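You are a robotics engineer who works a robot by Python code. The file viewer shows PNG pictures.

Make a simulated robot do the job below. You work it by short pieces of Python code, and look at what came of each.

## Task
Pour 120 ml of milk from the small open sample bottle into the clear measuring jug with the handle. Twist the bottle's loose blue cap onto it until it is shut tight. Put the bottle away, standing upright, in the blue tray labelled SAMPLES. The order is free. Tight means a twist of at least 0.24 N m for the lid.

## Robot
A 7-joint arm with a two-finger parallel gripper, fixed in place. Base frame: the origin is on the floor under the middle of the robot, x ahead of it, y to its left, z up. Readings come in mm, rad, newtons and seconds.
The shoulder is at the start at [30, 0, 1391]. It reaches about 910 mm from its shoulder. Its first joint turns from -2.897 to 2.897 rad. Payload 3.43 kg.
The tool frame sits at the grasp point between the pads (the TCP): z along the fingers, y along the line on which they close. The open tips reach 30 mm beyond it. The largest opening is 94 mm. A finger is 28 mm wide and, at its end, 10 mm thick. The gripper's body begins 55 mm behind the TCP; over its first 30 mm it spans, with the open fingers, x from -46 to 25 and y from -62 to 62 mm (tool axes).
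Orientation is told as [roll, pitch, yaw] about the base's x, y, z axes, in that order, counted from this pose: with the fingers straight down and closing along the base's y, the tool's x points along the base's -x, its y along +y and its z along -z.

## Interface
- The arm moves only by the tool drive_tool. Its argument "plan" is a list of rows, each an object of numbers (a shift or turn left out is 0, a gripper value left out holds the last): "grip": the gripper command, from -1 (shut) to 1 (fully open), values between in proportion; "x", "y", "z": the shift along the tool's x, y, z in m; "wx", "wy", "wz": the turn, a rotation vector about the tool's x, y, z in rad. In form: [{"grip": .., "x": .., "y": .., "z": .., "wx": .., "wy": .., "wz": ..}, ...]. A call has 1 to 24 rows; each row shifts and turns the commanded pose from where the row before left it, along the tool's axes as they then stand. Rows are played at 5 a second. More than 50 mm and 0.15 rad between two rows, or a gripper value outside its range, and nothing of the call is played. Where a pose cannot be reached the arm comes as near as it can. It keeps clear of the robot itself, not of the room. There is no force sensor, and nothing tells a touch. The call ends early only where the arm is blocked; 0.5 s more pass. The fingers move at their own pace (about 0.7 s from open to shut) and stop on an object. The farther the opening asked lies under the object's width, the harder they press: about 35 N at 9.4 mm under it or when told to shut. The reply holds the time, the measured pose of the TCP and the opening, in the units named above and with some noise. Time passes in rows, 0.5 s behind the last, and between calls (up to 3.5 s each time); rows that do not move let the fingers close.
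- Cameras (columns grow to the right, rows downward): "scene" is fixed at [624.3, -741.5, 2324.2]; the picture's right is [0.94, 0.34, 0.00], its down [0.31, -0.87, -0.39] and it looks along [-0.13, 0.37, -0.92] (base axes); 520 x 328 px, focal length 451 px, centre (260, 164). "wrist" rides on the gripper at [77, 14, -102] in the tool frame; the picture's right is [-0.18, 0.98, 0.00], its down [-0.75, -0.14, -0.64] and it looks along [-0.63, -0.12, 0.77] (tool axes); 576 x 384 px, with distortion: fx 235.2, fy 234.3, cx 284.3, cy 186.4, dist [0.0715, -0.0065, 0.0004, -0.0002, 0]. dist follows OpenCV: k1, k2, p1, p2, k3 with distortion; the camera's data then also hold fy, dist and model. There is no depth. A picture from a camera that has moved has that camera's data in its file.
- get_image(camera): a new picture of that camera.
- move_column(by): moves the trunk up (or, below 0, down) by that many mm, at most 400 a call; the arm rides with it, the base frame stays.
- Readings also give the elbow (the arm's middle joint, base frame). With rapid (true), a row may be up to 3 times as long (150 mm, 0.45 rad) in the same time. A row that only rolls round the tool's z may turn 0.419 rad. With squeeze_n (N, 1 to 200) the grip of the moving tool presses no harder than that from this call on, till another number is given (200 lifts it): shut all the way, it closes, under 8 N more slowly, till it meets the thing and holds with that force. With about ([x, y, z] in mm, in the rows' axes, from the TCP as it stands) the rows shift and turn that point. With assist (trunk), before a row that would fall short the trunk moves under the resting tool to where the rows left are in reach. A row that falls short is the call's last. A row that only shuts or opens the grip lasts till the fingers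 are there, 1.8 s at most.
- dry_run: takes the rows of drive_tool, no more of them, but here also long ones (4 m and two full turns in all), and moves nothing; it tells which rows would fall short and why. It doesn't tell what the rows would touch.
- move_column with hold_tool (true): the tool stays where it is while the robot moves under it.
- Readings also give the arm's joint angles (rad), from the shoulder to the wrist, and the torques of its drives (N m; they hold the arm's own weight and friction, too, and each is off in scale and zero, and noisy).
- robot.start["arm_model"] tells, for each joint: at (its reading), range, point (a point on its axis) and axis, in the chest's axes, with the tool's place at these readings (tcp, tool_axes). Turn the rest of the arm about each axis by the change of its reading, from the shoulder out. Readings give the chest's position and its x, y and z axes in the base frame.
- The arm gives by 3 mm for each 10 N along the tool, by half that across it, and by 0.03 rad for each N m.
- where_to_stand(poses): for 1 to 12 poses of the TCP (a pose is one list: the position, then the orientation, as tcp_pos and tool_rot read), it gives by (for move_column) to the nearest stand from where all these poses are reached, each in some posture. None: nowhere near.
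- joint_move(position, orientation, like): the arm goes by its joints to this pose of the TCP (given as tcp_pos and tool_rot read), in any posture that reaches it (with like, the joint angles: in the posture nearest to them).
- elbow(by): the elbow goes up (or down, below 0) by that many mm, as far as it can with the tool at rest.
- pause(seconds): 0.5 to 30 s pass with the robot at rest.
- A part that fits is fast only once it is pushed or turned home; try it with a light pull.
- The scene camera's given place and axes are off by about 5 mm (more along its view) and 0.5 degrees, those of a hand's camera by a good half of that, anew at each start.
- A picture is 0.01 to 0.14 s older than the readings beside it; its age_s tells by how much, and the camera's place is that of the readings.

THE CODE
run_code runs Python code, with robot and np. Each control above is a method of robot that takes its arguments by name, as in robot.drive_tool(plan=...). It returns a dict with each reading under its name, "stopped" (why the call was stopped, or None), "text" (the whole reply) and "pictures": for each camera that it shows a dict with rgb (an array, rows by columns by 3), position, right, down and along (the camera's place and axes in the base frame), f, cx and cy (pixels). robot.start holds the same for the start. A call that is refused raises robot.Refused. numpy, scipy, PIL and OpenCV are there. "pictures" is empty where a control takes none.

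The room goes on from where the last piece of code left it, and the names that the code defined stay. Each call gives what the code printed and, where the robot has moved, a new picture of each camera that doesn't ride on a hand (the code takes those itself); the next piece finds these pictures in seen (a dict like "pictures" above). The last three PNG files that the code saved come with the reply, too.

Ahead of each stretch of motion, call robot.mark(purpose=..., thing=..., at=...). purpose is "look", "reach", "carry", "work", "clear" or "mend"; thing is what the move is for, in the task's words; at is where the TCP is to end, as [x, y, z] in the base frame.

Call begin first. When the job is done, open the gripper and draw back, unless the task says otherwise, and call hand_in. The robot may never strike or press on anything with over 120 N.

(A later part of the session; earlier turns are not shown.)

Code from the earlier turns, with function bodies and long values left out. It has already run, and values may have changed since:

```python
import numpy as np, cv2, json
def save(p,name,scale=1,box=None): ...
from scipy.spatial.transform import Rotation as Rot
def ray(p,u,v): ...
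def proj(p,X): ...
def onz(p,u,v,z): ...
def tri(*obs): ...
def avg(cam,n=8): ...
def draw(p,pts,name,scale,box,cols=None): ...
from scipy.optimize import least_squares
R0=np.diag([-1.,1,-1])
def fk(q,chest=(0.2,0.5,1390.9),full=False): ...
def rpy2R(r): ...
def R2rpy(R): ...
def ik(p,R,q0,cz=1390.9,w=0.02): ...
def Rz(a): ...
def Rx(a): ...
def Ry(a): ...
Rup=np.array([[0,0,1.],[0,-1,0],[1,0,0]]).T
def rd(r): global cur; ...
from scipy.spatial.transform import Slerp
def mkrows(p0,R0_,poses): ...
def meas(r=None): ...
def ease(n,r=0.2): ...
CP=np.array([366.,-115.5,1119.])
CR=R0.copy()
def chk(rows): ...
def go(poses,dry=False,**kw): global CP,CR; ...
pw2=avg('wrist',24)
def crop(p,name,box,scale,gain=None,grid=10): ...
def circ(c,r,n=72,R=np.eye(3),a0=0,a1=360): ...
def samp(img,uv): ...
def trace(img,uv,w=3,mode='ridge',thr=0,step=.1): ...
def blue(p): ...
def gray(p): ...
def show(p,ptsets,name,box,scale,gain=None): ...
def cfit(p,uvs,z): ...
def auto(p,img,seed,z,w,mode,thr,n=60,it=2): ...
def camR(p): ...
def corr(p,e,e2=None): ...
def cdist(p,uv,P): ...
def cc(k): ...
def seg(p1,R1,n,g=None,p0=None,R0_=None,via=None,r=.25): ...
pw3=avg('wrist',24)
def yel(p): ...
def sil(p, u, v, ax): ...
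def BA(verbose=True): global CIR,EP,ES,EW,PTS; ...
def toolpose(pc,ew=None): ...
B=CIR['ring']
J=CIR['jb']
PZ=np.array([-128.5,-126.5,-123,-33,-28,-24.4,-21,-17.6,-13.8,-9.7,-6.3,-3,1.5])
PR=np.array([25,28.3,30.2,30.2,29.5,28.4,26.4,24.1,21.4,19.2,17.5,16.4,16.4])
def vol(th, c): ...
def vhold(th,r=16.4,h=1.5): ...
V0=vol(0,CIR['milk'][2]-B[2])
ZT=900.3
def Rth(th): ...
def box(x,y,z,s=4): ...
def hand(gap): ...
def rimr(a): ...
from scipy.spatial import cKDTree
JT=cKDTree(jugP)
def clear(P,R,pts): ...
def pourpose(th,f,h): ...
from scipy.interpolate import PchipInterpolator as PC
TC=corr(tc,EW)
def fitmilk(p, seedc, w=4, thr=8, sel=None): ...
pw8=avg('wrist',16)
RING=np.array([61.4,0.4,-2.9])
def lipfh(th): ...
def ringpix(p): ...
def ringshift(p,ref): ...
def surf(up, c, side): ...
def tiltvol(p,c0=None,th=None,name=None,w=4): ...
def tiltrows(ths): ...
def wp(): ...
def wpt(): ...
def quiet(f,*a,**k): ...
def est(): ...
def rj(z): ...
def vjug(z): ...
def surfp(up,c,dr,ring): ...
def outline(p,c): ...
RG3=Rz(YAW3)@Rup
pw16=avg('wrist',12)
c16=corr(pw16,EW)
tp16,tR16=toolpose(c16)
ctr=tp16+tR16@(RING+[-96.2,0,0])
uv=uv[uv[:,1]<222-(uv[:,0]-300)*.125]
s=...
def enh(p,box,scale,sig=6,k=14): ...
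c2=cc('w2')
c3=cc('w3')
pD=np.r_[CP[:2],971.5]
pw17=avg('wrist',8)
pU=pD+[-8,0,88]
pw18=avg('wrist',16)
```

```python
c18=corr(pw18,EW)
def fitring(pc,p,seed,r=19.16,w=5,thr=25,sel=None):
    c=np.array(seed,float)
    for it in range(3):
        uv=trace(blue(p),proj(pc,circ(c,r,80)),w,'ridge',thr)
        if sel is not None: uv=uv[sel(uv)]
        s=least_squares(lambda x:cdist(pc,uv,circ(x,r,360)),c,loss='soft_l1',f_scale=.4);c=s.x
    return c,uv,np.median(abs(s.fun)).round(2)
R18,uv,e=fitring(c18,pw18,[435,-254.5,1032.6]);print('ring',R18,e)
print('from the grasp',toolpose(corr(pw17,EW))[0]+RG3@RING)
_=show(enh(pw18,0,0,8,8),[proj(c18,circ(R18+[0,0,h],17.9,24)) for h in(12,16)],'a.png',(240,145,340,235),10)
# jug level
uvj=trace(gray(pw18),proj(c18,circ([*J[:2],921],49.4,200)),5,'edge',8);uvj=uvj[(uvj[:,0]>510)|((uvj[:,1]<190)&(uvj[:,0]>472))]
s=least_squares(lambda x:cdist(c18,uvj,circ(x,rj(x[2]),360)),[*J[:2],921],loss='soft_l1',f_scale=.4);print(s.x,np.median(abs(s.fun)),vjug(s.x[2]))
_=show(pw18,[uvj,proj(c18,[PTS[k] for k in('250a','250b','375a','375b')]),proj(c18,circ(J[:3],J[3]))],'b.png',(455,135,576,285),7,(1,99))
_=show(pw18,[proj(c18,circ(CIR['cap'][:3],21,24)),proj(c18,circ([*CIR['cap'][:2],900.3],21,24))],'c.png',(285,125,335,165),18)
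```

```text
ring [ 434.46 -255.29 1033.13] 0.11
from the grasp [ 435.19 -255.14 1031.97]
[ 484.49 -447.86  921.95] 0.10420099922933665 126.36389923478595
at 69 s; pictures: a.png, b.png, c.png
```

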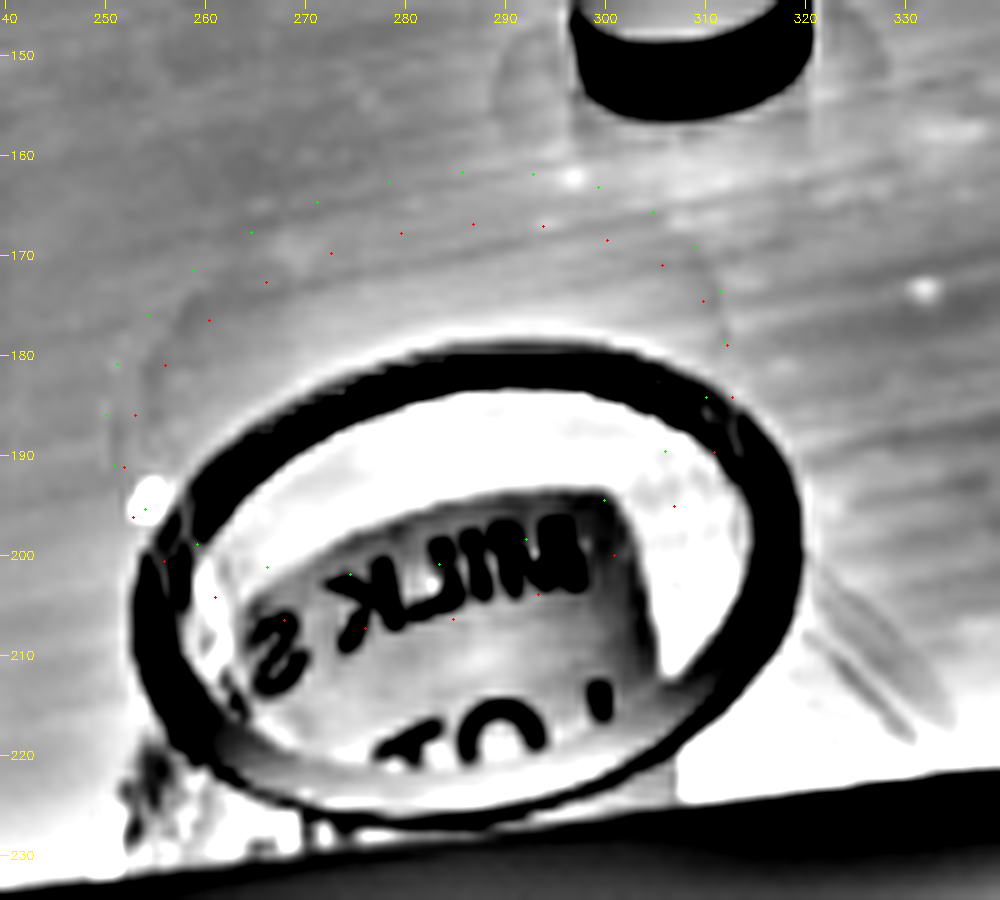

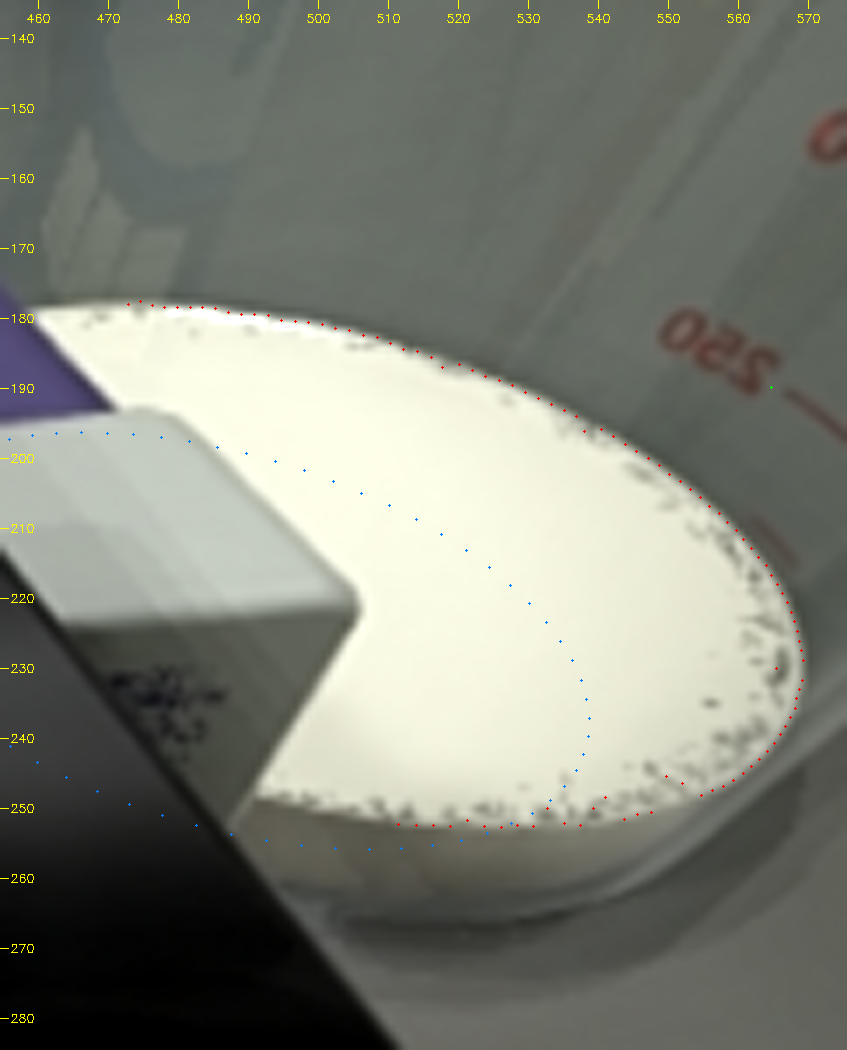

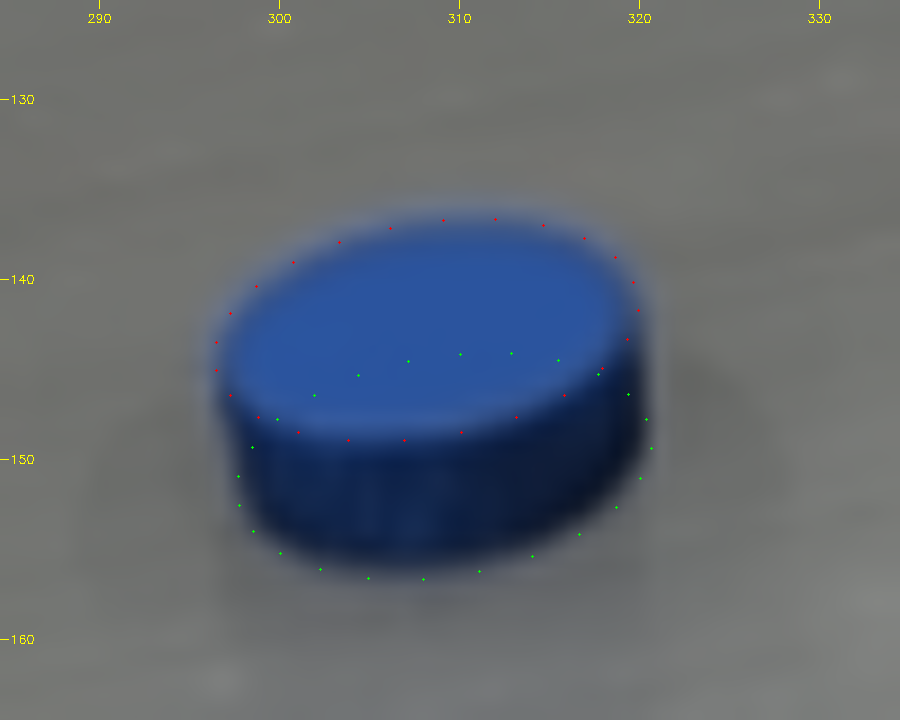

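```python
CAP=CIR['cap'][:3].copy();B3=np.array([434.8,-255.2])
yawc=np.degrees(np.arctan2(CAP[1]-.1,CAP[0]-29.8));TAU=12
RC=Rz(yawc)@Ry(-TAU)@R0;print(RC[:,2],RC[:,0])
pC=np.r_[CAP[:2],910.6]-RC[:,2]*24.5;pCpre=pC+[0,0,42]-RC[:,2]*4
botW=np.vstack([circ([*B3,1032.6+h],np.interp(h,PZ,PR)+2.5 if abs(h)>2 else 21,48) for h in np.linspace(-132,16,50)]);BT=cKDTree(botW)
trayW=np.vstack([box((390,730),(-110,115),(900,978),8),box((450,660),(20,80),(900,1020),8),box((715,1000),(50,330),(900,1030),10)]);TT=cKDTree(trayW)
cylW=np.vstack([circ([690,-570,z],20,12) for z in range(900,1200,8)]);print(onz(cc('s'),302,305,905))
def clr(P,R,H):
    W=H@R.T+P;return [int(x) for x in (BT.query(W)[0].min(),JT.query(W)[0].min(),TT.query(W)[0].min(),np.hypot(np.maximum(385-W[:,0],0),np.maximum(W[:,2]-ZT,0)).min())]
qn=np.array(cur['joint angles']);cz=cur['chest position'][2]
qC,e=ik(pCpre,RC,np.array([.45,1.3,0,.6,0,1.3,0]),cz);print(qC,e)
ss=np.linspace(0,1,200);Rs=[fk(qn+(qC-qn)*s)[1] for s in ss]
L=np.r_[0,np.cumsum([Rot.from_matrix(Rs[i].T@Rs[i+1]).magnitude() for i in range(199)])];print(L[-1],Rot.from_matrix(CR.T@RC).magnitude())
v=np.ones(24);v[0]=.45;v[1]=.9;v[-1]=.35;v[-2]=.8
fp=PC([0,3,7,12,17,21,24],np.array([CP,CP+[3,-1,32],[470,-262,1115],[555,-275,1095],[645,-289,1035],pCpre+[-7,2,16],pCpre]))
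poses=[]
for i,s in enumerate(np.cumsum(v)/v.sum()):
    _,R=fk(qn+(qC-qn)*np.interp(s*L[-1],L,ss));P=fp(i+1)
    if i==23:R=RC
    poses.append((P,R,1 if i<8 else .35));print(i+1,P.round(),R[:,2],clr(P-[0,0,3],R,hand(94)))
go(poses,dry=True)
```

```text
[ 0.19 -0.09 -0.98] [-0.89  0.4  -0.21]
[ 692.51 -580.75  905.  ]
[ 0.42  1.23  0.    0.68 -0.    1.03  0.  ] 1.7506460278923765e-05
3.0696763735276034 2.9311539661624155
1 [ 429. -255. 1072.] [ 1.   -0.03  0.01] [27, 73, 93, 77]
2 [ 430. -256. 1083.] [1.   0.08 0.03] [30, 78, 105, 85]
3 [ 432. -256. 1092.] [0.98 0.2  0.04] [32, 84, 118, 90]
4 [ 437. -257. 1099.] [0.95 0.32 0.03] [33, 75, 124, 94]
5 [ 446. -258. 1107.] [0.9  0.43 0.01] [27, 64, 128, 98]
6 [ 458. -260. 1113.] [ 0.85  0.53 -0.02] [21, 38, 131, 102]
7 [ 470. -262. 1115.] [ 0.79  0.61 -0.07] [17, 14, 133, 107]
8 [ 484. -264. 1114.] [ 0.72  0.68 -0.12] [15, 6, 135, 111]
9 [ 500. -267. 1111.] [ 0.65  0.74 -0.19] [18, 1, 136, 115]
10 [ 518. -269. 1106.] [ 0.57  0.78 -0.26] [20, 0, 140, 119]
11 [ 537. -272. 1101.] [ 0.5   0.8  -0.34] [34, 0, 143, 124]
12 [ 555. -275. 1095.] [ 0.43  0.8  -0.42] [47, 0, 145, 130]
13 [ 573. -278. 1087.] [ 0.36  0.78 -0.51] [64, 1, 150, 122]
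14 [ 593. -281. 1075.] [ 0.3   0.75 -0.59] [80, 26, 155, 109]
15 [ 612. -284. 1061.] [ 0.25  0.7  -0.67] [96, 44, 160, 95]
16 [ 630. -287. 1047.] [ 0.2   0.64 -0.74] [115, 60, 148, 82]
17 [ 645. -289. 1035.] [ 0.17  0.56 -0.81] [129, 73, 137, 72]
18 [ 658. -291. 1024.] [ 0.14  0.47 -0.87] [129, 83, 129, 64]
19 [ 670. -293. 1014.] [ 0.13  0.37 -0.92] [130, 93, 124, 58]
20 [ 680. -295. 1004.] [ 0.13  0.27 -0.96] [130, 103, 122, 53]
21 [ 687. -296.  996.] [ 0.14  0.16 -0.98] [128, 110, 122, 50]
22 [ 690. -297.  990.] [ 0.16  0.04 -0.99] [126, 116, 124, 48]
23 [ 693. -298.  985.] [ 0.18 -0.05 -0.98] [121, 120, 126, 47]
24 [ 694. -298.  980.] [ 0.19 -0.09 -0.98] [118, 121, 122, 44]
(np.float64(0.023897989841915577), np.float64(0.13642528874533422))
would fall short: row 17, 18, 19 (row 17: the arm is stretched; short by 6.0 mm and 0.035 rad; another posture of the arm reaches the last pose; with assist the robot looks for a place from which the rows are in reach)
at 69 s; pictures: scene
```

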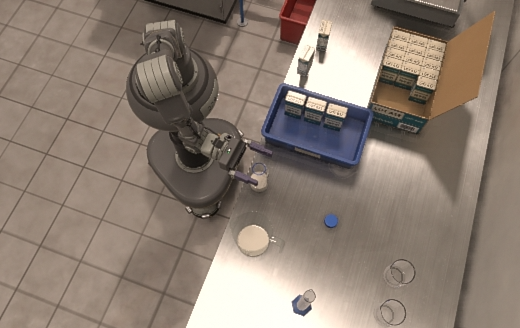

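```python
def Rgen(yaw,pitch,roll): return Rz(yaw)@Ry(pitch)@Rx(-roll)@Rup
print(Rot.from_matrix(Rgen(yawc,90-TAU,180).T@RC).magnitude())
v=np.ones(24);v[0]=.4;v[1]=.9;v[-1]=.35;v[-2]=.8;S=np.cumsum(v)/v.sum()
fp=PC([0,3,7,12,17,21,24],np.array([CP,CP+[3,-1,34],[468,-258,1125],[555,-272,1105],[643,-288,1040],pCpre+[-8,2,17],pCpre]))
poses=[];q=qn.copy()
for i,s in enumerate(S):
    R=Rgen(np.interp(s,[0,1],[-5,yawc]),np.interp(s,[0,.6,1],[0,58,90-TAU]),180*s);P=fp(i+1)
    q,e=ik(P,R,q,cz)
    poses.append((P,R,1 if i<10 else .35));print(i+1,P.round(),clr(P-[0,0,3],R,hand(94)),q,round(e,2))
go(poses,dry=True)
```

```text
1.3956328965437203e-16
1 [ 429. -256. 1072.] [26, 72, 92, 80] [ 1.04  0.75  0.17  2.41  2.32  1.46 -0.14] 0.0
2 [ 430. -256. 1083.] [25, 76, 102, 95] [ 1.01  0.66  0.15  2.43  2.36  1.37 -0.21] 0.0
3 [ 432. -256. 1094.] [23, 83, 113, 111] [ 0.97  0.57  0.12  2.45  2.38  1.26 -0.28] 0.0
4 [ 436. -257. 1104.] [23, 92, 125, 127] [ 0.92  0.49  0.1   2.44  2.4   1.13 -0.35] 0.0
5 [ 445. -257. 1114.] [25, 103, 132, 145] [ 0.87  0.42  0.09  2.42  2.41  0.99 -0.41] 0.0
6 [ 456. -257. 1122.] [27, 114, 138, 158] [ 0.83  0.37  0.08  2.38  2.4   0.84 -0.48] 0.0
7 [ 468. -258. 1125.] [24, 120, 138, 157] [ 0.78  0.34  0.07  2.33  2.39  0.7  -0.54] 0.0
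8 [ 482. -259. 1124.] [22, 124, 138, 153] [ 0.73  0.34  0.06  2.27  2.36  0.57 -0.6 ] 0.0
9 [ 499. -262. 1121.] [23, 127, 139, 149] [ 0.7   0.36  0.06  2.19  2.29  0.44 -0.64] 0.0
10 [ 517. -265. 1116.] [28, 119, 143, 145] [ 0.69  0.39  0.1   2.1   2.17  0.31 -0.62] 0.0
11 [ 537. -269. 1111.] [37, 108, 148, 141] [ 0.76  0.44  0.23  2.    1.89  0.16 -0.49] 0.0
12 [ 555. -272. 1105.] [49, 102, 154, 138] [ 0.47  0.48 -0.09  1.9   1.33  0.23  0.04] 0.0
13 [ 573. -275. 1096.] [61, 99, 161, 130] [ 0.29  0.56 -0.3   1.79  1.07  0.33  0.25] 0.0
14 [ 592. -279. 1083.] [71, 90, 165, 120] [ 0.21  0.65 -0.41  1.67  0.91  0.43  0.34] 0.0
15 [ 611. -282. 1068.] [80, 84, 150, 107] [ 0.19  0.73 -0.44  1.57  0.83  0.49  0.33] 0.0
16 [ 628. -285. 1053.] [90, 82, 138, 95] [ 0.18  0.81 -0.45  1.46  0.77  0.54  0.3 ] 0.0
17 [ 643. -288. 1040.] [100, 86, 131, 85] [ 0.18  0.88 -0.46  1.36  0.71  0.6   0.26] 0.0
18 [ 656. -291. 1028.] [109, 95, 125, 76] [ 0.19  0.94 -0.46  1.25  0.66  0.67  0.21] 0.0
19 [ 669. -293. 1017.] [120, 108, 116, 68] [ 0.21  1.01 -0.46  1.14  0.61  0.74  0.16] 0.0
20 [ 679. -295. 1006.] [124, 115, 112, 61] [ 0.22  1.08 -0.45  1.02  0.57  0.81  0.09] 0.0
21 [ 686. -296.  997.] [121, 117, 112, 56] [ 0.24  1.13 -0.45  0.92  0.53  0.89  0.02] 0.0
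22 [ 690. -297.  991.] [118, 118, 116, 52] [ 0.26  1.18 -0.44  0.82  0.49  0.96 -0.06] 0.0
23 [ 692. -298.  985.] [118, 121, 120, 48] [ 0.28  1.23 -0.43  0.72  0.47  1.03 -0.13] 0.0
24 [ 694. -298.  980.] [118, 121, 122, 44] [ 0.29  1.26 -0.42  0.68  0.46  1.06 -0.16] 0.0
(np.float64(0.02419155630480748), np.float64(0.15773305122901427))
every row is in reach
at 69 s; pictures: scene
```

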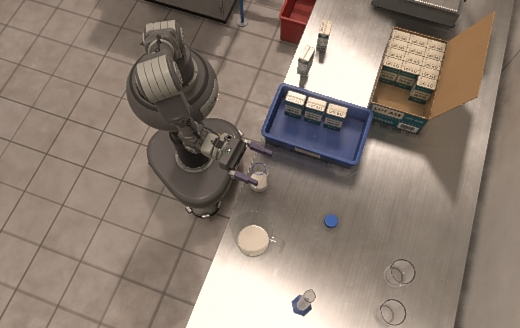

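```python
ss=np.linspace(0,1,200)
Rs=[Rgen(np.interp(s,[0,1],[-5,yawc])+26*np.sin(np.pi*s),float(PC([0,.6,1],[0,55,90-TAU])(s)),180*s) for s in ss]
L=np.r_[0,np.cumsum([Rot.from_matrix(Rs[i].T@Rs[i+1]).magnitude() for i in range(199)])];print(L[-1])
sl=Slerp(L/L[-1],Rot.from_matrix(Rs))
poses=[];q=qn.copy();M=[]
for i,s in enumerate(S):
    R=sl(min(s,1)).as_matrix();P=fp(i+1);q,e=ik(P,R,q,cz)
    poses.append((P,R,1 if i<10 else .35));M.append(clr(P-[0,0,3],R,hand(94))+[q[5],q[3]])
M=np.array(M);print(M.min(0));c=chk(mkrows(CP,CR,poses));print(c)
t=robot.dry_run(plan=mkrows(CP,CR,poses))['text'];print(t)
if c[1]<.15 and M[:,:4].min()>=18 and 'every row' in t:
    robot.mark(purpose='reach',thing='blue cap',at=pC.round().tolist())
    go(poses)
    pw19=avg('wrist',16);save(pw19,'w19.png',2.5)
```

```text
3.036919362677374
[24.   53.   93.   44.    0.61  0.68]
(np.float64(0.024191556304807474), np.float64(0.1352735911354069))
every row is in reach
t 74.7 tcp [694.2, -298.5, 978.5] rot [-0.003, -0.209, -0.425] gap 63.8 stopped None 
 q [0.286, 1.251, -0.426, 0.698, 0.459, 1.042, -0.157] tau [0.6, -26.76, -1.68, -7.48, 0.06, -0.53, 0.07] chest 1169.9
 err [ 0.6 -0.1 -2. ] [-0.14  0.09 -0.17]
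at 75 s; pictures: scene, w19.png
```

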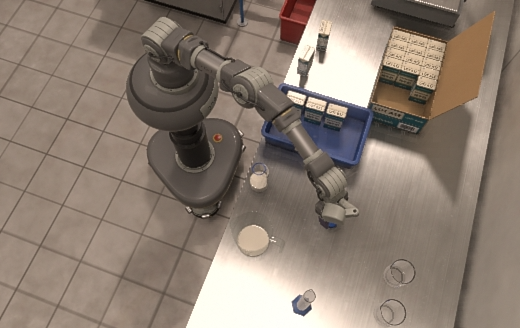

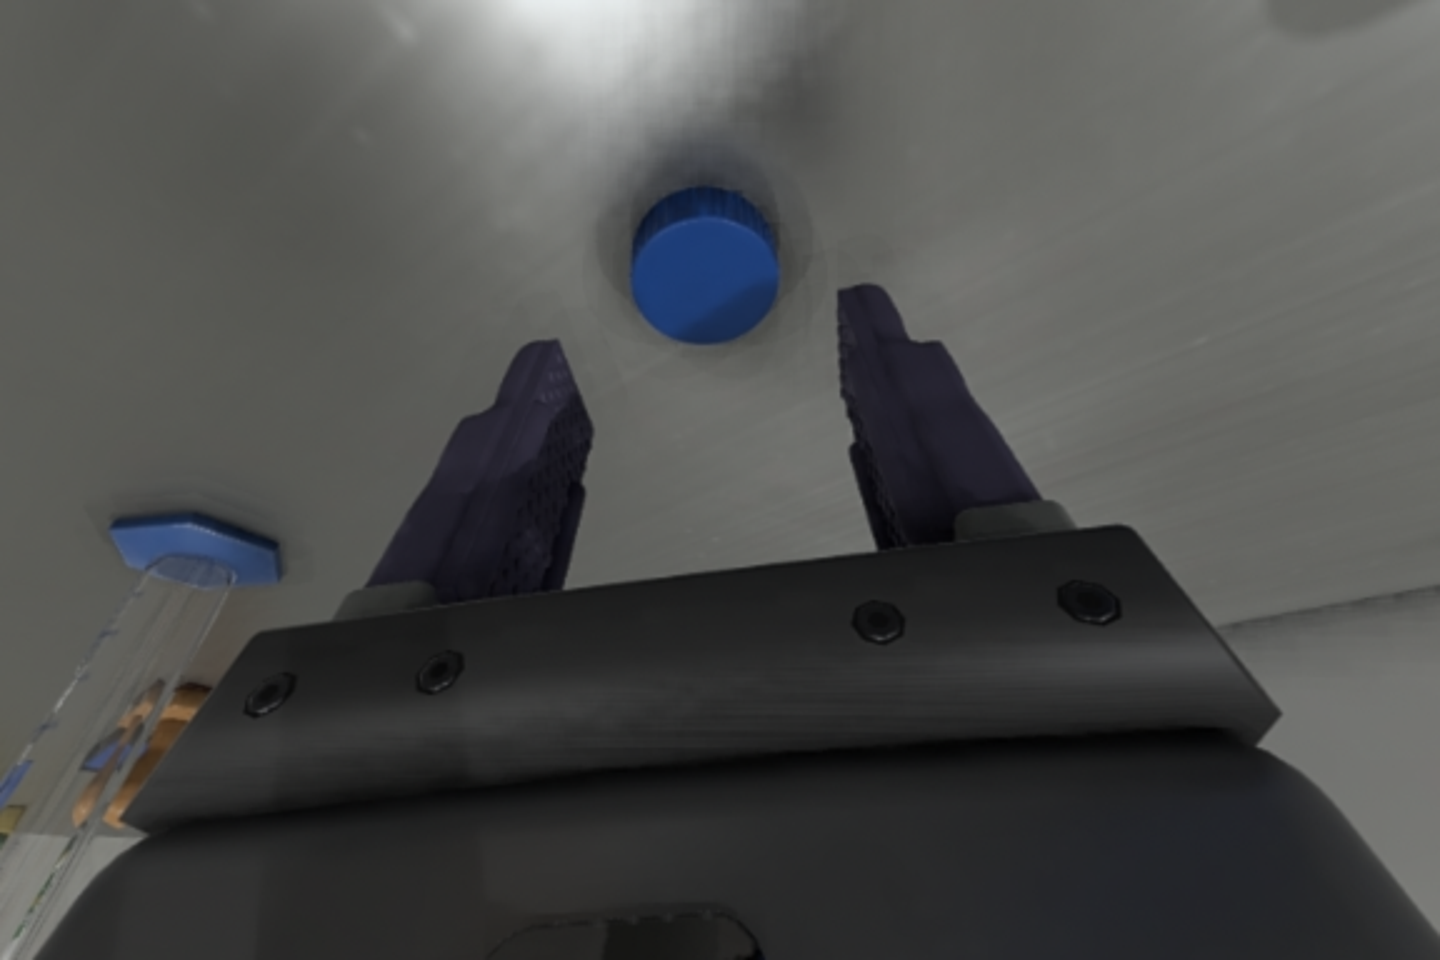

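```python
c19=corr(pw19,EW);tp19,tR19=toolpose(c19);print(tp19-CP)
from scipy.spatial import ConvexHull
def cylsil(pc,c,r,h,R=np.eye(3)):
    P=np.vstack([circ(c,r,120,R),circ(np.array(c)-R[:,2]*h,r,120,R)]);uv=proj(pc,P);H=uv[ConvexHull(uv).vertices]
    H=np.vstack([H,H[:1]]);L=np.r_[0,np.cumsum(np.linalg.norm(np.diff(H,axis=0),axis=1))];s=np.linspace(0,L[-1],600,endpoint=False)
    return np.c_[np.interp(s,L,H[:,0]),np.interp(s,L,H[:,1])]
def pdist(uv,C):
    d=((uv[:,None]-C[None])**2).sum(2);k=d.argmin(1);t=C[(k+1)%len(C)]-C[k-1];n=np.c_[t[:,1],-t[:,0]];n/=np.linalg.norm(n,axis=1)[:,None]
    return ((uv-C[k])*n).sum(1)
red=np.asarray(pw19['rgb'],float)[...,0]
e=trace(-red,cylsil(c19,CAP,21,15.5)[::6],4,'edge',4)
bl=np.asarray(pw19['rgb'],float)[...,2]
et=trace(bl,proj(c19,circ(CAP,21,100)),4,'edge',4);et=et[et[:,1]<97]
def f(x): return np.r_[pdist(e,cylsil(c19,x[:3],x[3],x[4])),cdist(c19,et,circ(x[:3],x[3]-.3,240)),(x[3]-21)/.3]
s=least_squares(f,[*CAP,21,15.5],loss='soft_l1',f_scale=.4,diff_step=1e-5);print(s.x,np.median(abs(s.fun)))
capfit=s.x
_=show(pw19,[e,et,cylsil(c19,s.x[:3],s.x[3],s.x[4])[::10]],'a.png',(240,65,325,145),11)
print('cap rel. tool',tR19.T@(s.x[:3]-tp19),'bottom rel tcp z',s.x[2]-s.x[4]-tp19[2])
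```

```text
[-0.46  0.54 -2.34]
[ 700.14 -299.93  914.38   21.     14.64] 0.10474087652624389
cap rel. tool [ 6.29  1.12 63.85] bottom rel tcp z -78.40408757307227
at 75 s; pictures: a.png
```

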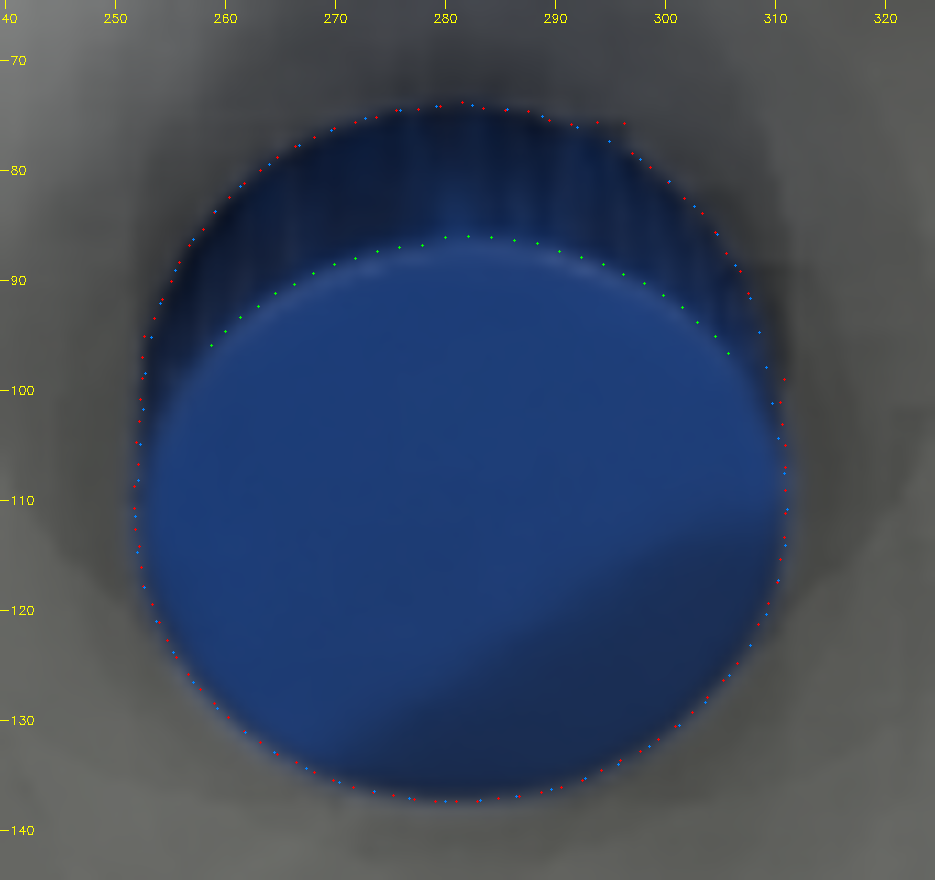

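```python
pC=np.r_[700.0,-300.0,909.6]-RC[:,2]*24.9;pCc=pC+[0.3,-0.4,2.0];print(pC)
poses=seg(pCc,RC,6,.35,r=.45)+[(pCc,RC,.35),(pCc,RC,-1)]
go(poses)
pw20=avg('wrist',16);save(pw20,'w20.png',2.5)
c20=corr(pw20,EW);tp20,tR20=toolpose(c20);print(tp20-pC)
```

```text
[ 695.28 -297.88  933.96]
t 77.4 tcp [694.3, -298.4, 934.2] rot [-0.001, -0.209, -0.425] gap 40.0 stopped None 
 q [0.298, 1.333, -0.41, 0.658, 0.463, 0.995, -0.152] tau [0.95, -26.36, -1.77, -7.95, -0.01, -0.49, 0.05] chest 1169.9
 err [-1.3 -0.1 -1.8] [-0.04  0.05 -0.15]
[ 0.02 -0.56 -1.96]
at 77 s; pictures: scene, w20.png
```

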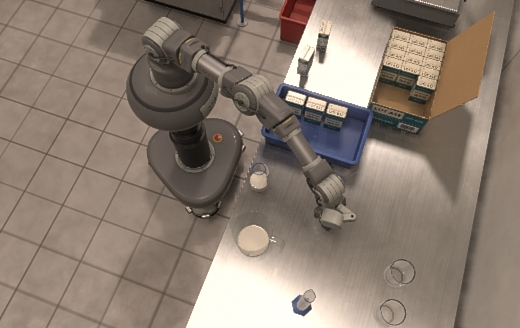

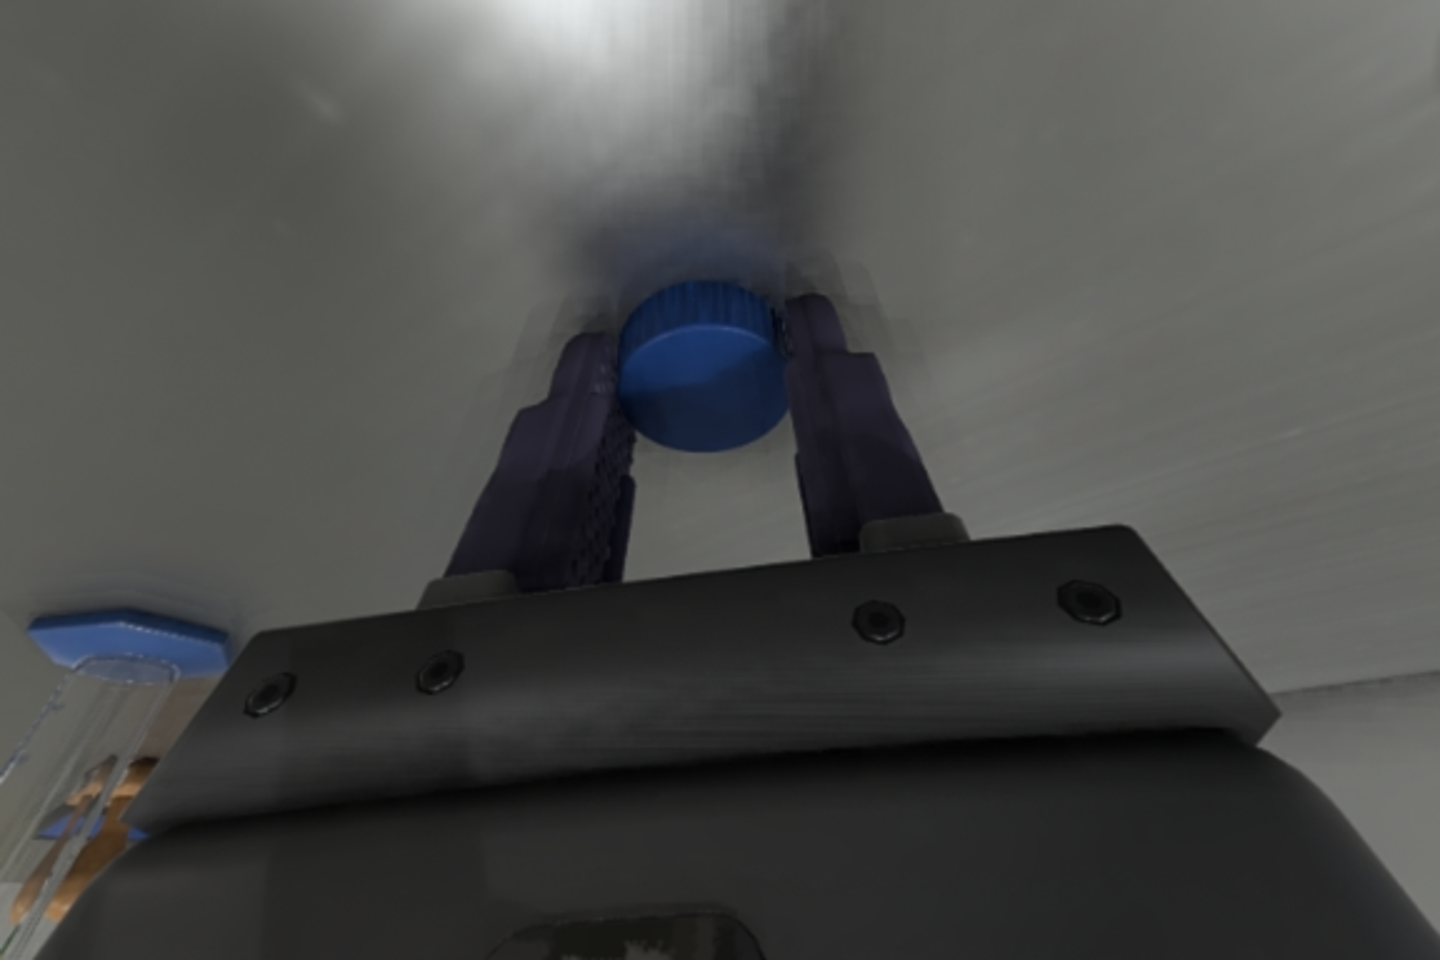

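```python
def fitcap(p,c0,a0,name=None,free=True):
    # top centre and axis of the held cap, in the tool frame
    def RR(x):
        a=Rot.from_rotvec([x[3],x[4],0]).apply(a0);y=np.array([0,1.,0]);xx=np.cross(y,a);xx/=np.linalg.norm(xx);return np.c_[xx,np.cross(a,xx),a]
    x=np.r_[c0,0,0];A=np.asarray(p['rgb'],float);bb=A[...,2]-A[...,0]*.5-A[...,1]*.5
    for it in range(2):
        sl_=cylsil(TC,x[:3],21,14.65,RR(x))[::6]
        e=trace(-A[...,0],sl_,3.5,'edge',3);e=e[(abs(e[:,0]-282)<27)]
        e2=trace(bb,sl_,3.5,'edge',3);e2=e2[(abs(e2[:,0]-282)>=27)&(e2[:,1]>143)]
        et=trace(A[...,2],proj(TC,circ(x[:3],20.7,100,RR(x))),3.5,'edge',3);et=et[et[:,1]<proj(TC,x[:3])[0,1]-12]
        e=np.vstack([e,e2])
        f=lambda x: np.r_[pdist(e,cylsil(TC,x[:3],21,14.65,RR(x))),pdist(et,proj(TC,circ(x[:3],20.7,300,RR(x)))),x[3]/.003,x[4]/(.1 if free else .002),x[1]/1]
        s=least_squares(f,x,loss='soft_l1',f_scale=.3,x_scale=[1,1,1,.02,.02]);x=s.x
    if name: show(p,[e,et,cylsil(TC,x[:3],21,14.65,RR(x))[::10]],name,(230,85,335,200),9)
    print('cap top',x[:3],'axis',RR(x)[:,2],'tilt',np.degrees(np.arctan2(-RR(x)[0,2],-RR(x)[2,2])).round(2),'res',np.median(abs(s.fun)).round(2))
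    return x[:3],RR(x)[:,2]
aT=RC.T@[0,0,1.];cT0=RC.T@(np.r_[700,-300,914.7]-pC);print(cT0,aT)
fitcap(pw20,cT0,aT,free=False);cT,a_=fitcap(pw20,cT0,aT,'a.png')
def cappose(c,psi,cT_=None,dR=np.eye(3)):
    R=Rz(psi)@dR@RC;return np.array(c)-R@(cT if cT_ is None else cT_),R
q=np.array(cur['joint angles'])
for psi in(0,50,100,130,145,150,155):
    q,e=ik(*cappose([*B3,1075],psi),q,cz);print(psi,q,round(e,2))
for psi in(100,50,0,-50,-100,-150,-170,-180,-190):
    q,e=ik(*cappose([*B3,1050],psi),q,cz);print(psi,q,round(e,2))
```

```text
[-1.06 -0.   19.91] [-0.21  0.   -0.98]
cap top [-1.15  0.24 18.8 ] axis [-0.21  0.   -0.98] tilt 12.0 res 0.24
cap top [-1.14  0.24 18.78] axis [-0.21  0.   -0.98] tilt 12.02 res 0.24
0 [ 0.22  0.39 -0.44  1.97  0.34  0.63 -0.44] 0.0
50 [ 0.5   0.42 -0.19  1.89  0.38  0.79 -1.38] 0.0
100 [ 0.64  0.5  -0.02  1.73  0.24  1.   -2.12] 0.0
130 [ 0.68  0.55  0.07  1.65  0.11  1.11 -2.52] 0.0
145 [ 0.68  0.57  0.11  1.63  0.03  1.14 -2.71] 0.0
150 [ 0.69  0.57  0.13  1.62  0.01  1.15 -2.77] 0.0
155 [ 0.69  0.57  0.14  1.61 -0.02  1.16 -2.84] 0.0
100 [ 0.63  0.54 -0.03  1.75  0.25  0.95 -2.14] 0.0
50 [ 0.48  0.46 -0.21  1.91  0.43  0.73 -1.43] 0.0
0 [ 0.15  0.45 -0.53  2.    0.48  0.59 -0.56] 0.0
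-50 [-0.21  0.61 -0.91  1.95  0.53  0.69  0.33] 0.0
-100 [-0.31  0.83 -1.12  1.81  0.63  0.98  1.14] 0.0
-150 [-0.24  0.98 -1.22  1.67  0.77  1.29  1.9 ] 0.0
-170 [-0.21  1.02 -1.25  1.64  0.83  1.38  2.19] 0.0
-180 [-0.2   1.04 -1.27  1.63  0.87  1.42  2.33] 0.0
-190 [-0.19  1.05 -1.28  1.63  0.91  1.46  2.48] 0.0
at 77 s; pictures: a.png
```

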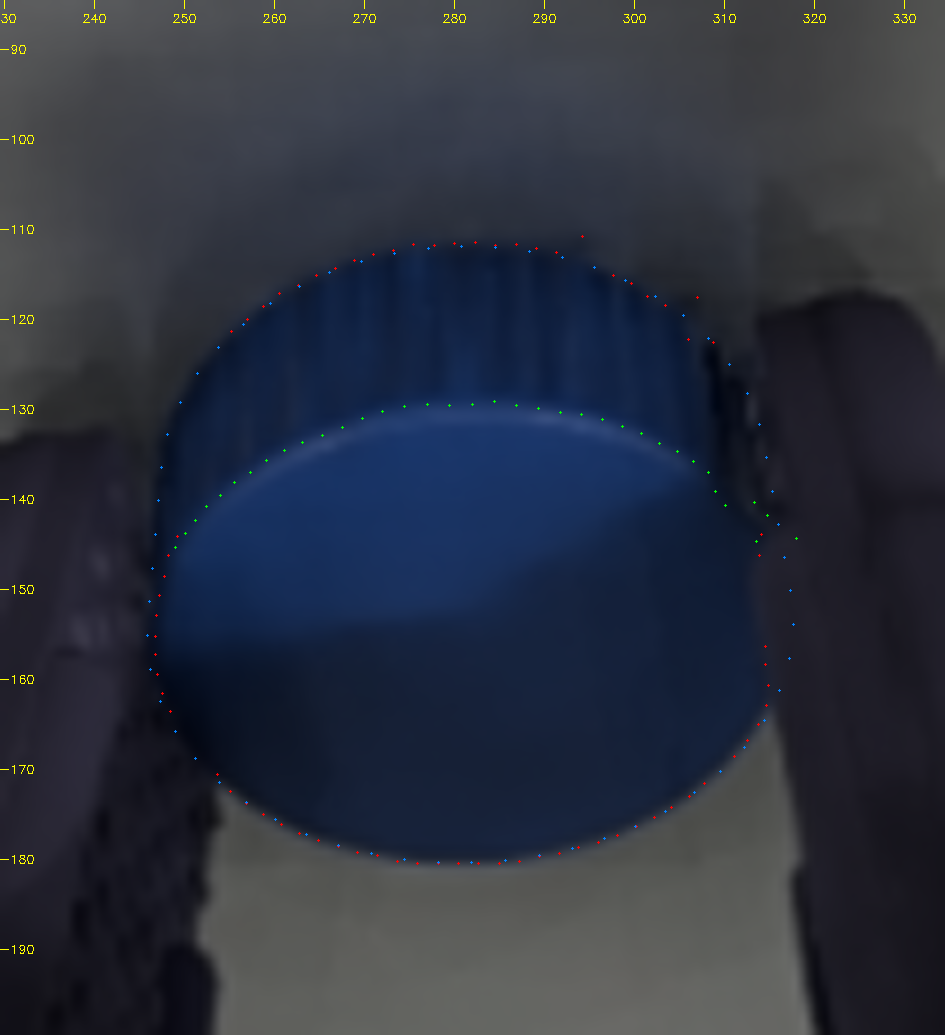

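```python
PSI0=155.
c0_=CP+CR@cT;c1_=np.r_[B3,1076.]
n=22;S=ease(n,.16)
poses=[];M=[]
for i,s in enumerate(S):
    s=min(s,1);ctrl=[c0_,c0_+[-8,3,110],c1_+[70,-10,60],c1_]
    c=(1-s)**3*ctrl[0]+3*s*(1-s)**2*ctrl[1]+3*s*s*(1-s)*ctrl[2]+s**3*ctrl[3]
    psi=PSI0*np.interp(i+1,[0,2,3,4,20,21,22],[0,0,.025,.07,.945,.985,1])
    P,R=cappose(c,psi);poses.append((P,R,-1))
    H=np.vstack([hand(40),circ(cT-aT*14.7,21,24)]);M.append(clr(P-[0,0,2],R,H))
print(np.array(M).T);c=chk(mkrows(CP,CR,poses));print(c)
t=robot.dry_run(plan=mkrows(CP,CR,poses))['text'];print(t)
```

```text
[[110 111 108 106 102  91  85  88  97 107  98  83  65  50  39  32  28  24  18  12   8   6]
 [120 120 116 109 103  91  82  79  83  90  99 109 107 105 105 106 108 111 115 117 116 114]
 [105 107 117 126 135 147 145 145 146 149 153 157 162 166 169 169 167 162 154 147 143 141]
 [  0   6  19  36  53  70  86 101 115 127 139 149 157 164 168 171 171 169 164 159 156 154]]
(np.float64(0.021196045414992853), np.float64(0.14794392487608216))
every row is in reach
at 77 s; pictures: scene
```

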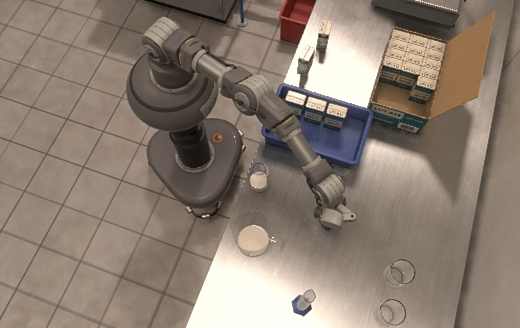

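```python
robot.mark(purpose='carry',thing='blue cap onto the sample bottle',at=cappose([*B3,1050],PSI0)[0].round().tolist())
go(poses)
pw21=avg('wrist',16);save(pw21,'w21.png',2.5)
cT21,a21=fitcap(pw21,cT,aT,'a.png')
```

```text
t 82.4 tcp [437.4, -256.9, 1091.9] rot [0.002, -0.208, 2.283] gap 40.0 stopped None 
 q [0.71, 0.574, 0.176, 1.625, -0.038, 1.148, -2.813] tau [0.52, -17.66, 1.4, -7.28, 0.11, 0.25, 0.09] chest 1170.9
 err [-0.9  1.9 -2.2] [-0.14  0.03  0.04]
cap top [-0.77  0.15 17.74] axis [-0.23 -0.   -0.97] tilt 13.52 res 0.26
at 82 s; pictures: scene, w21.png, a.png
```

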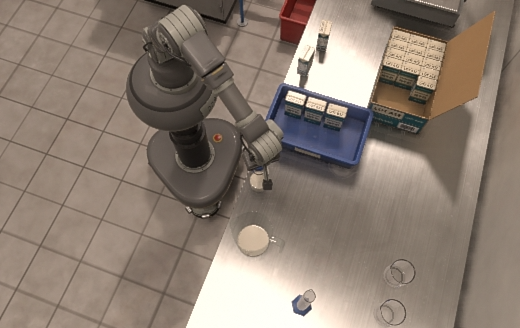

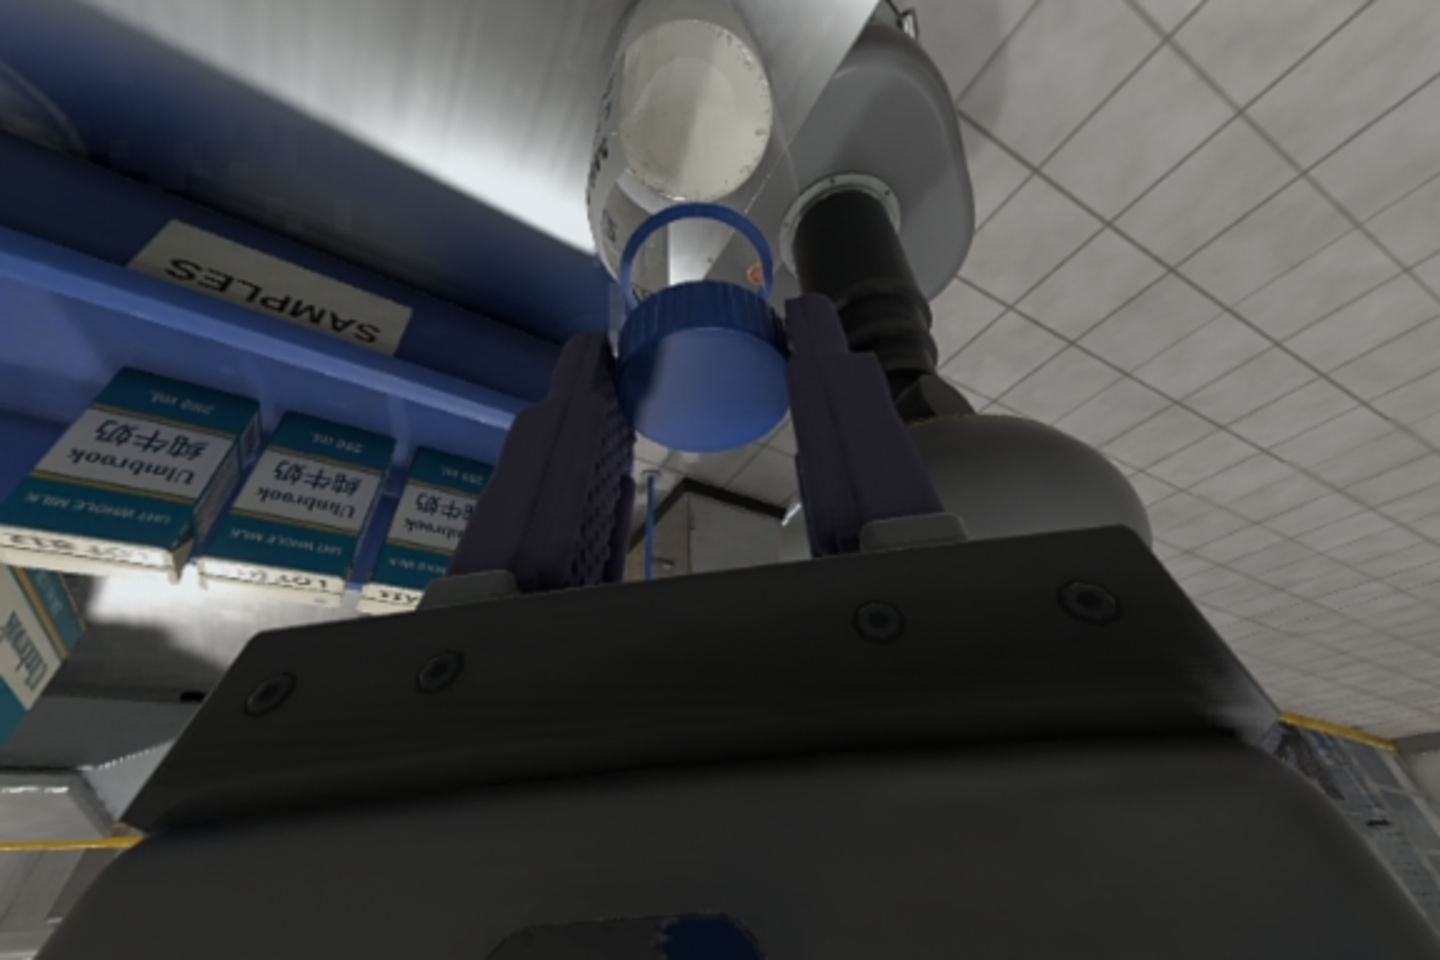

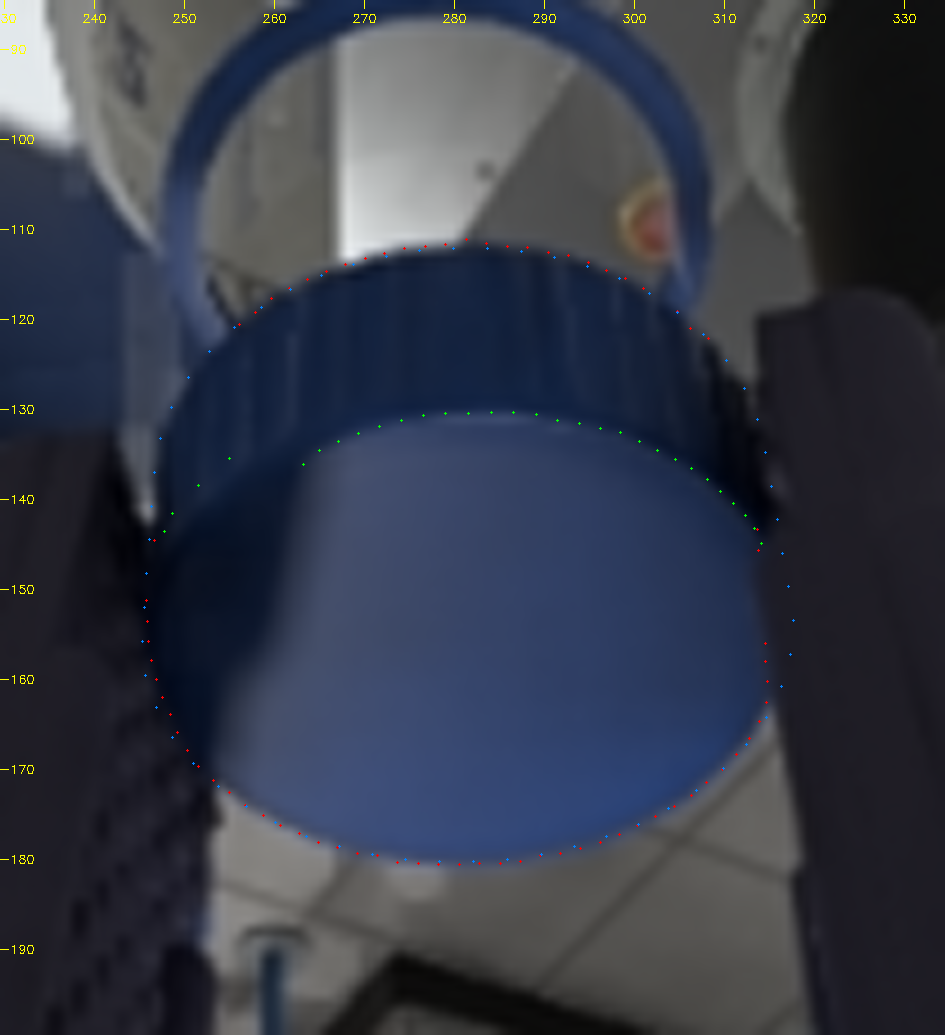

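```python
c21=corr(pw21,EW);tp21,tR21=toolpose(c21)
capW=tp21+tR21@cT;print('cap top',capW,'axis',tR21@aT)
def ringedges(pc,p,c,vmax):
    A=np.asarray(p['rgb'],float);b=(A[...,2]-A[...,0])/(A.sum(2)+20)*300
    uv=proj(pc,circ(c,19.16,90));o=trace(b,uv,6,'ridge',15);return o[o[:,1]<vmax]
c=np.r_[B3,1032.6]
for it in range(3):
    uv=ringedges(c21,pw21,c,114)
    s=least_squares(lambda x:np.r_[cdist(c21,uv,circ(x,19.16,360))/.3*np.sqrt(10/len(uv)),(x[2]-1032.6)/1.2],c,loss='soft_l1');c=s.x
print('ring',c,'offset',c[:2]-capW[:2])
m,uvm,e=fitmilk(c21,[*c[:2],936.4]);print('milk',m,e)
_=show(pw21,[uv,proj(c21,circ(c,19.16,36)),proj(c21,circ(np.r_[capW[:2],c[2]],19.16,36)),uvm],'a.png',(225,0,330,135),8)
RING21=c
print(CP+CR@cT)
```

```text
cap top [ 434.09 -253.59 1073.84] axis [0. 0. 1.]
ring [ 437.22 -256.97 1034.21] offset [ 3.13 -3.38]
milk [ 435.96 -255.52  932.93] 0.20153320122014184
[ 434.8 -255.2 1076. ]
at 82 s; pictures: a.png
```

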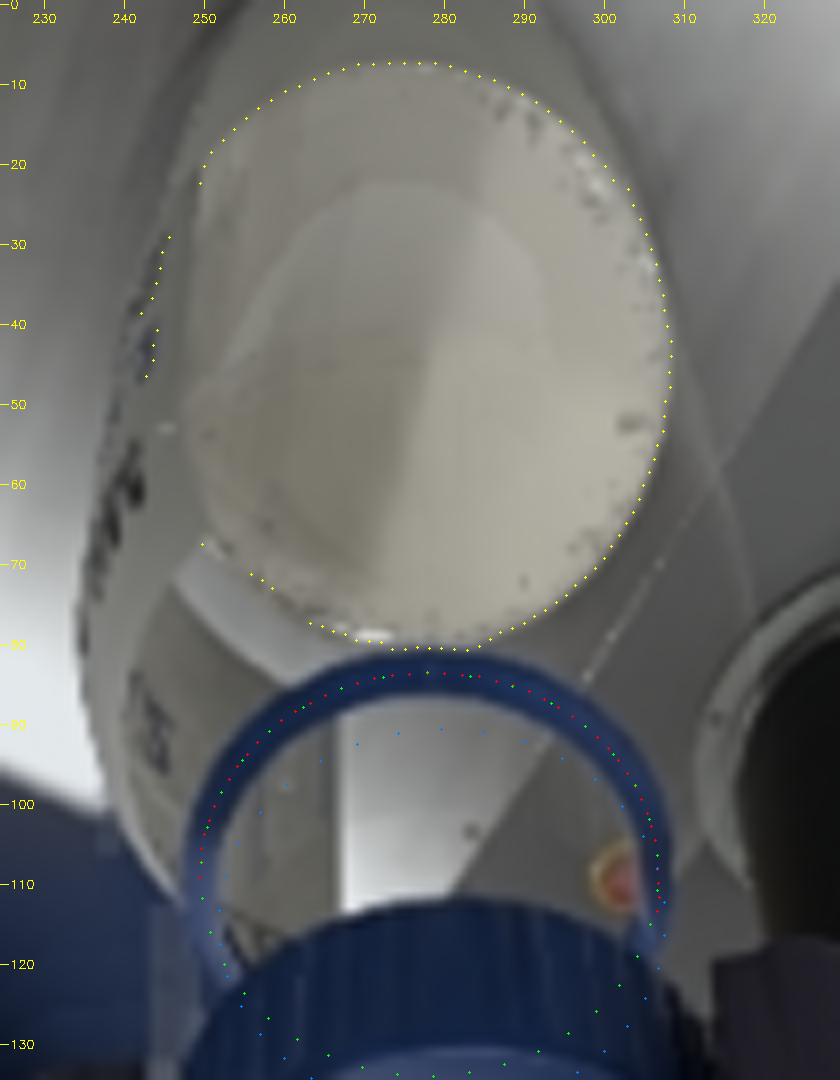

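```python
CC=np.array([434.8+2.4,-255.2-2.2,1066.5])
P,R=cappose(CC,PSI0)
go(seg(P,R,4,-1,r=.45))
def align(p,name=None):
    pc=corr(p,EW);tp,tR=toolpose(pc);capW=tp+tR@cT;c=np.r_[capW[:2],1032.8]
    for it in range(3):
        uv=ringedges(pc,p,c,200);edge=111.5+(uv[:,0]-281)**2/68
        uv=uv[uv[:,1]<edge-4]
        s=least_squares(lambda x:np.r_[cdist(pc,uv,circ(x,19.16,360))/.3*np.sqrt(10/len(uv)),(x[2]-1032.8)/1.],c,loss='soft_l1');c=s.x
    print('cap top',capW,'ring',c,'offset',c[:2]-capW[:2],len(uv))
    if name: show(p,[uv,proj(pc,circ(c,19.16,36)),proj(pc,circ(np.r_[capW[:2],c[2]],19.16,36))],name,(220,0,340,190),6)
    return c[:2]-capW[:2]
pw22=avg('wrist',12);align(pw22,'a.png')
```

```text
t 83.5 tcp [439.2, -259.1, 1081.9] rot [0.002, -0.208, 2.281] gap 40.0 stopped None 
 q [0.712, 0.593, 0.175, 1.623, -0.042, 1.131, -2.813] tau [0.73, -17.99, 1.73, -6.72, 0.06, 0.1, 0.06] chest 1170.9
 err [-1.5  1.9 -2.7] [-0.14  0.03 -0.07]
cap top [ 436.2  -255.86 1063.19] ring [ 437.9  -256.6  1032.98] offset [ 1.7  -0.73] 39
at 83 s; pictures: scene, a.png
```

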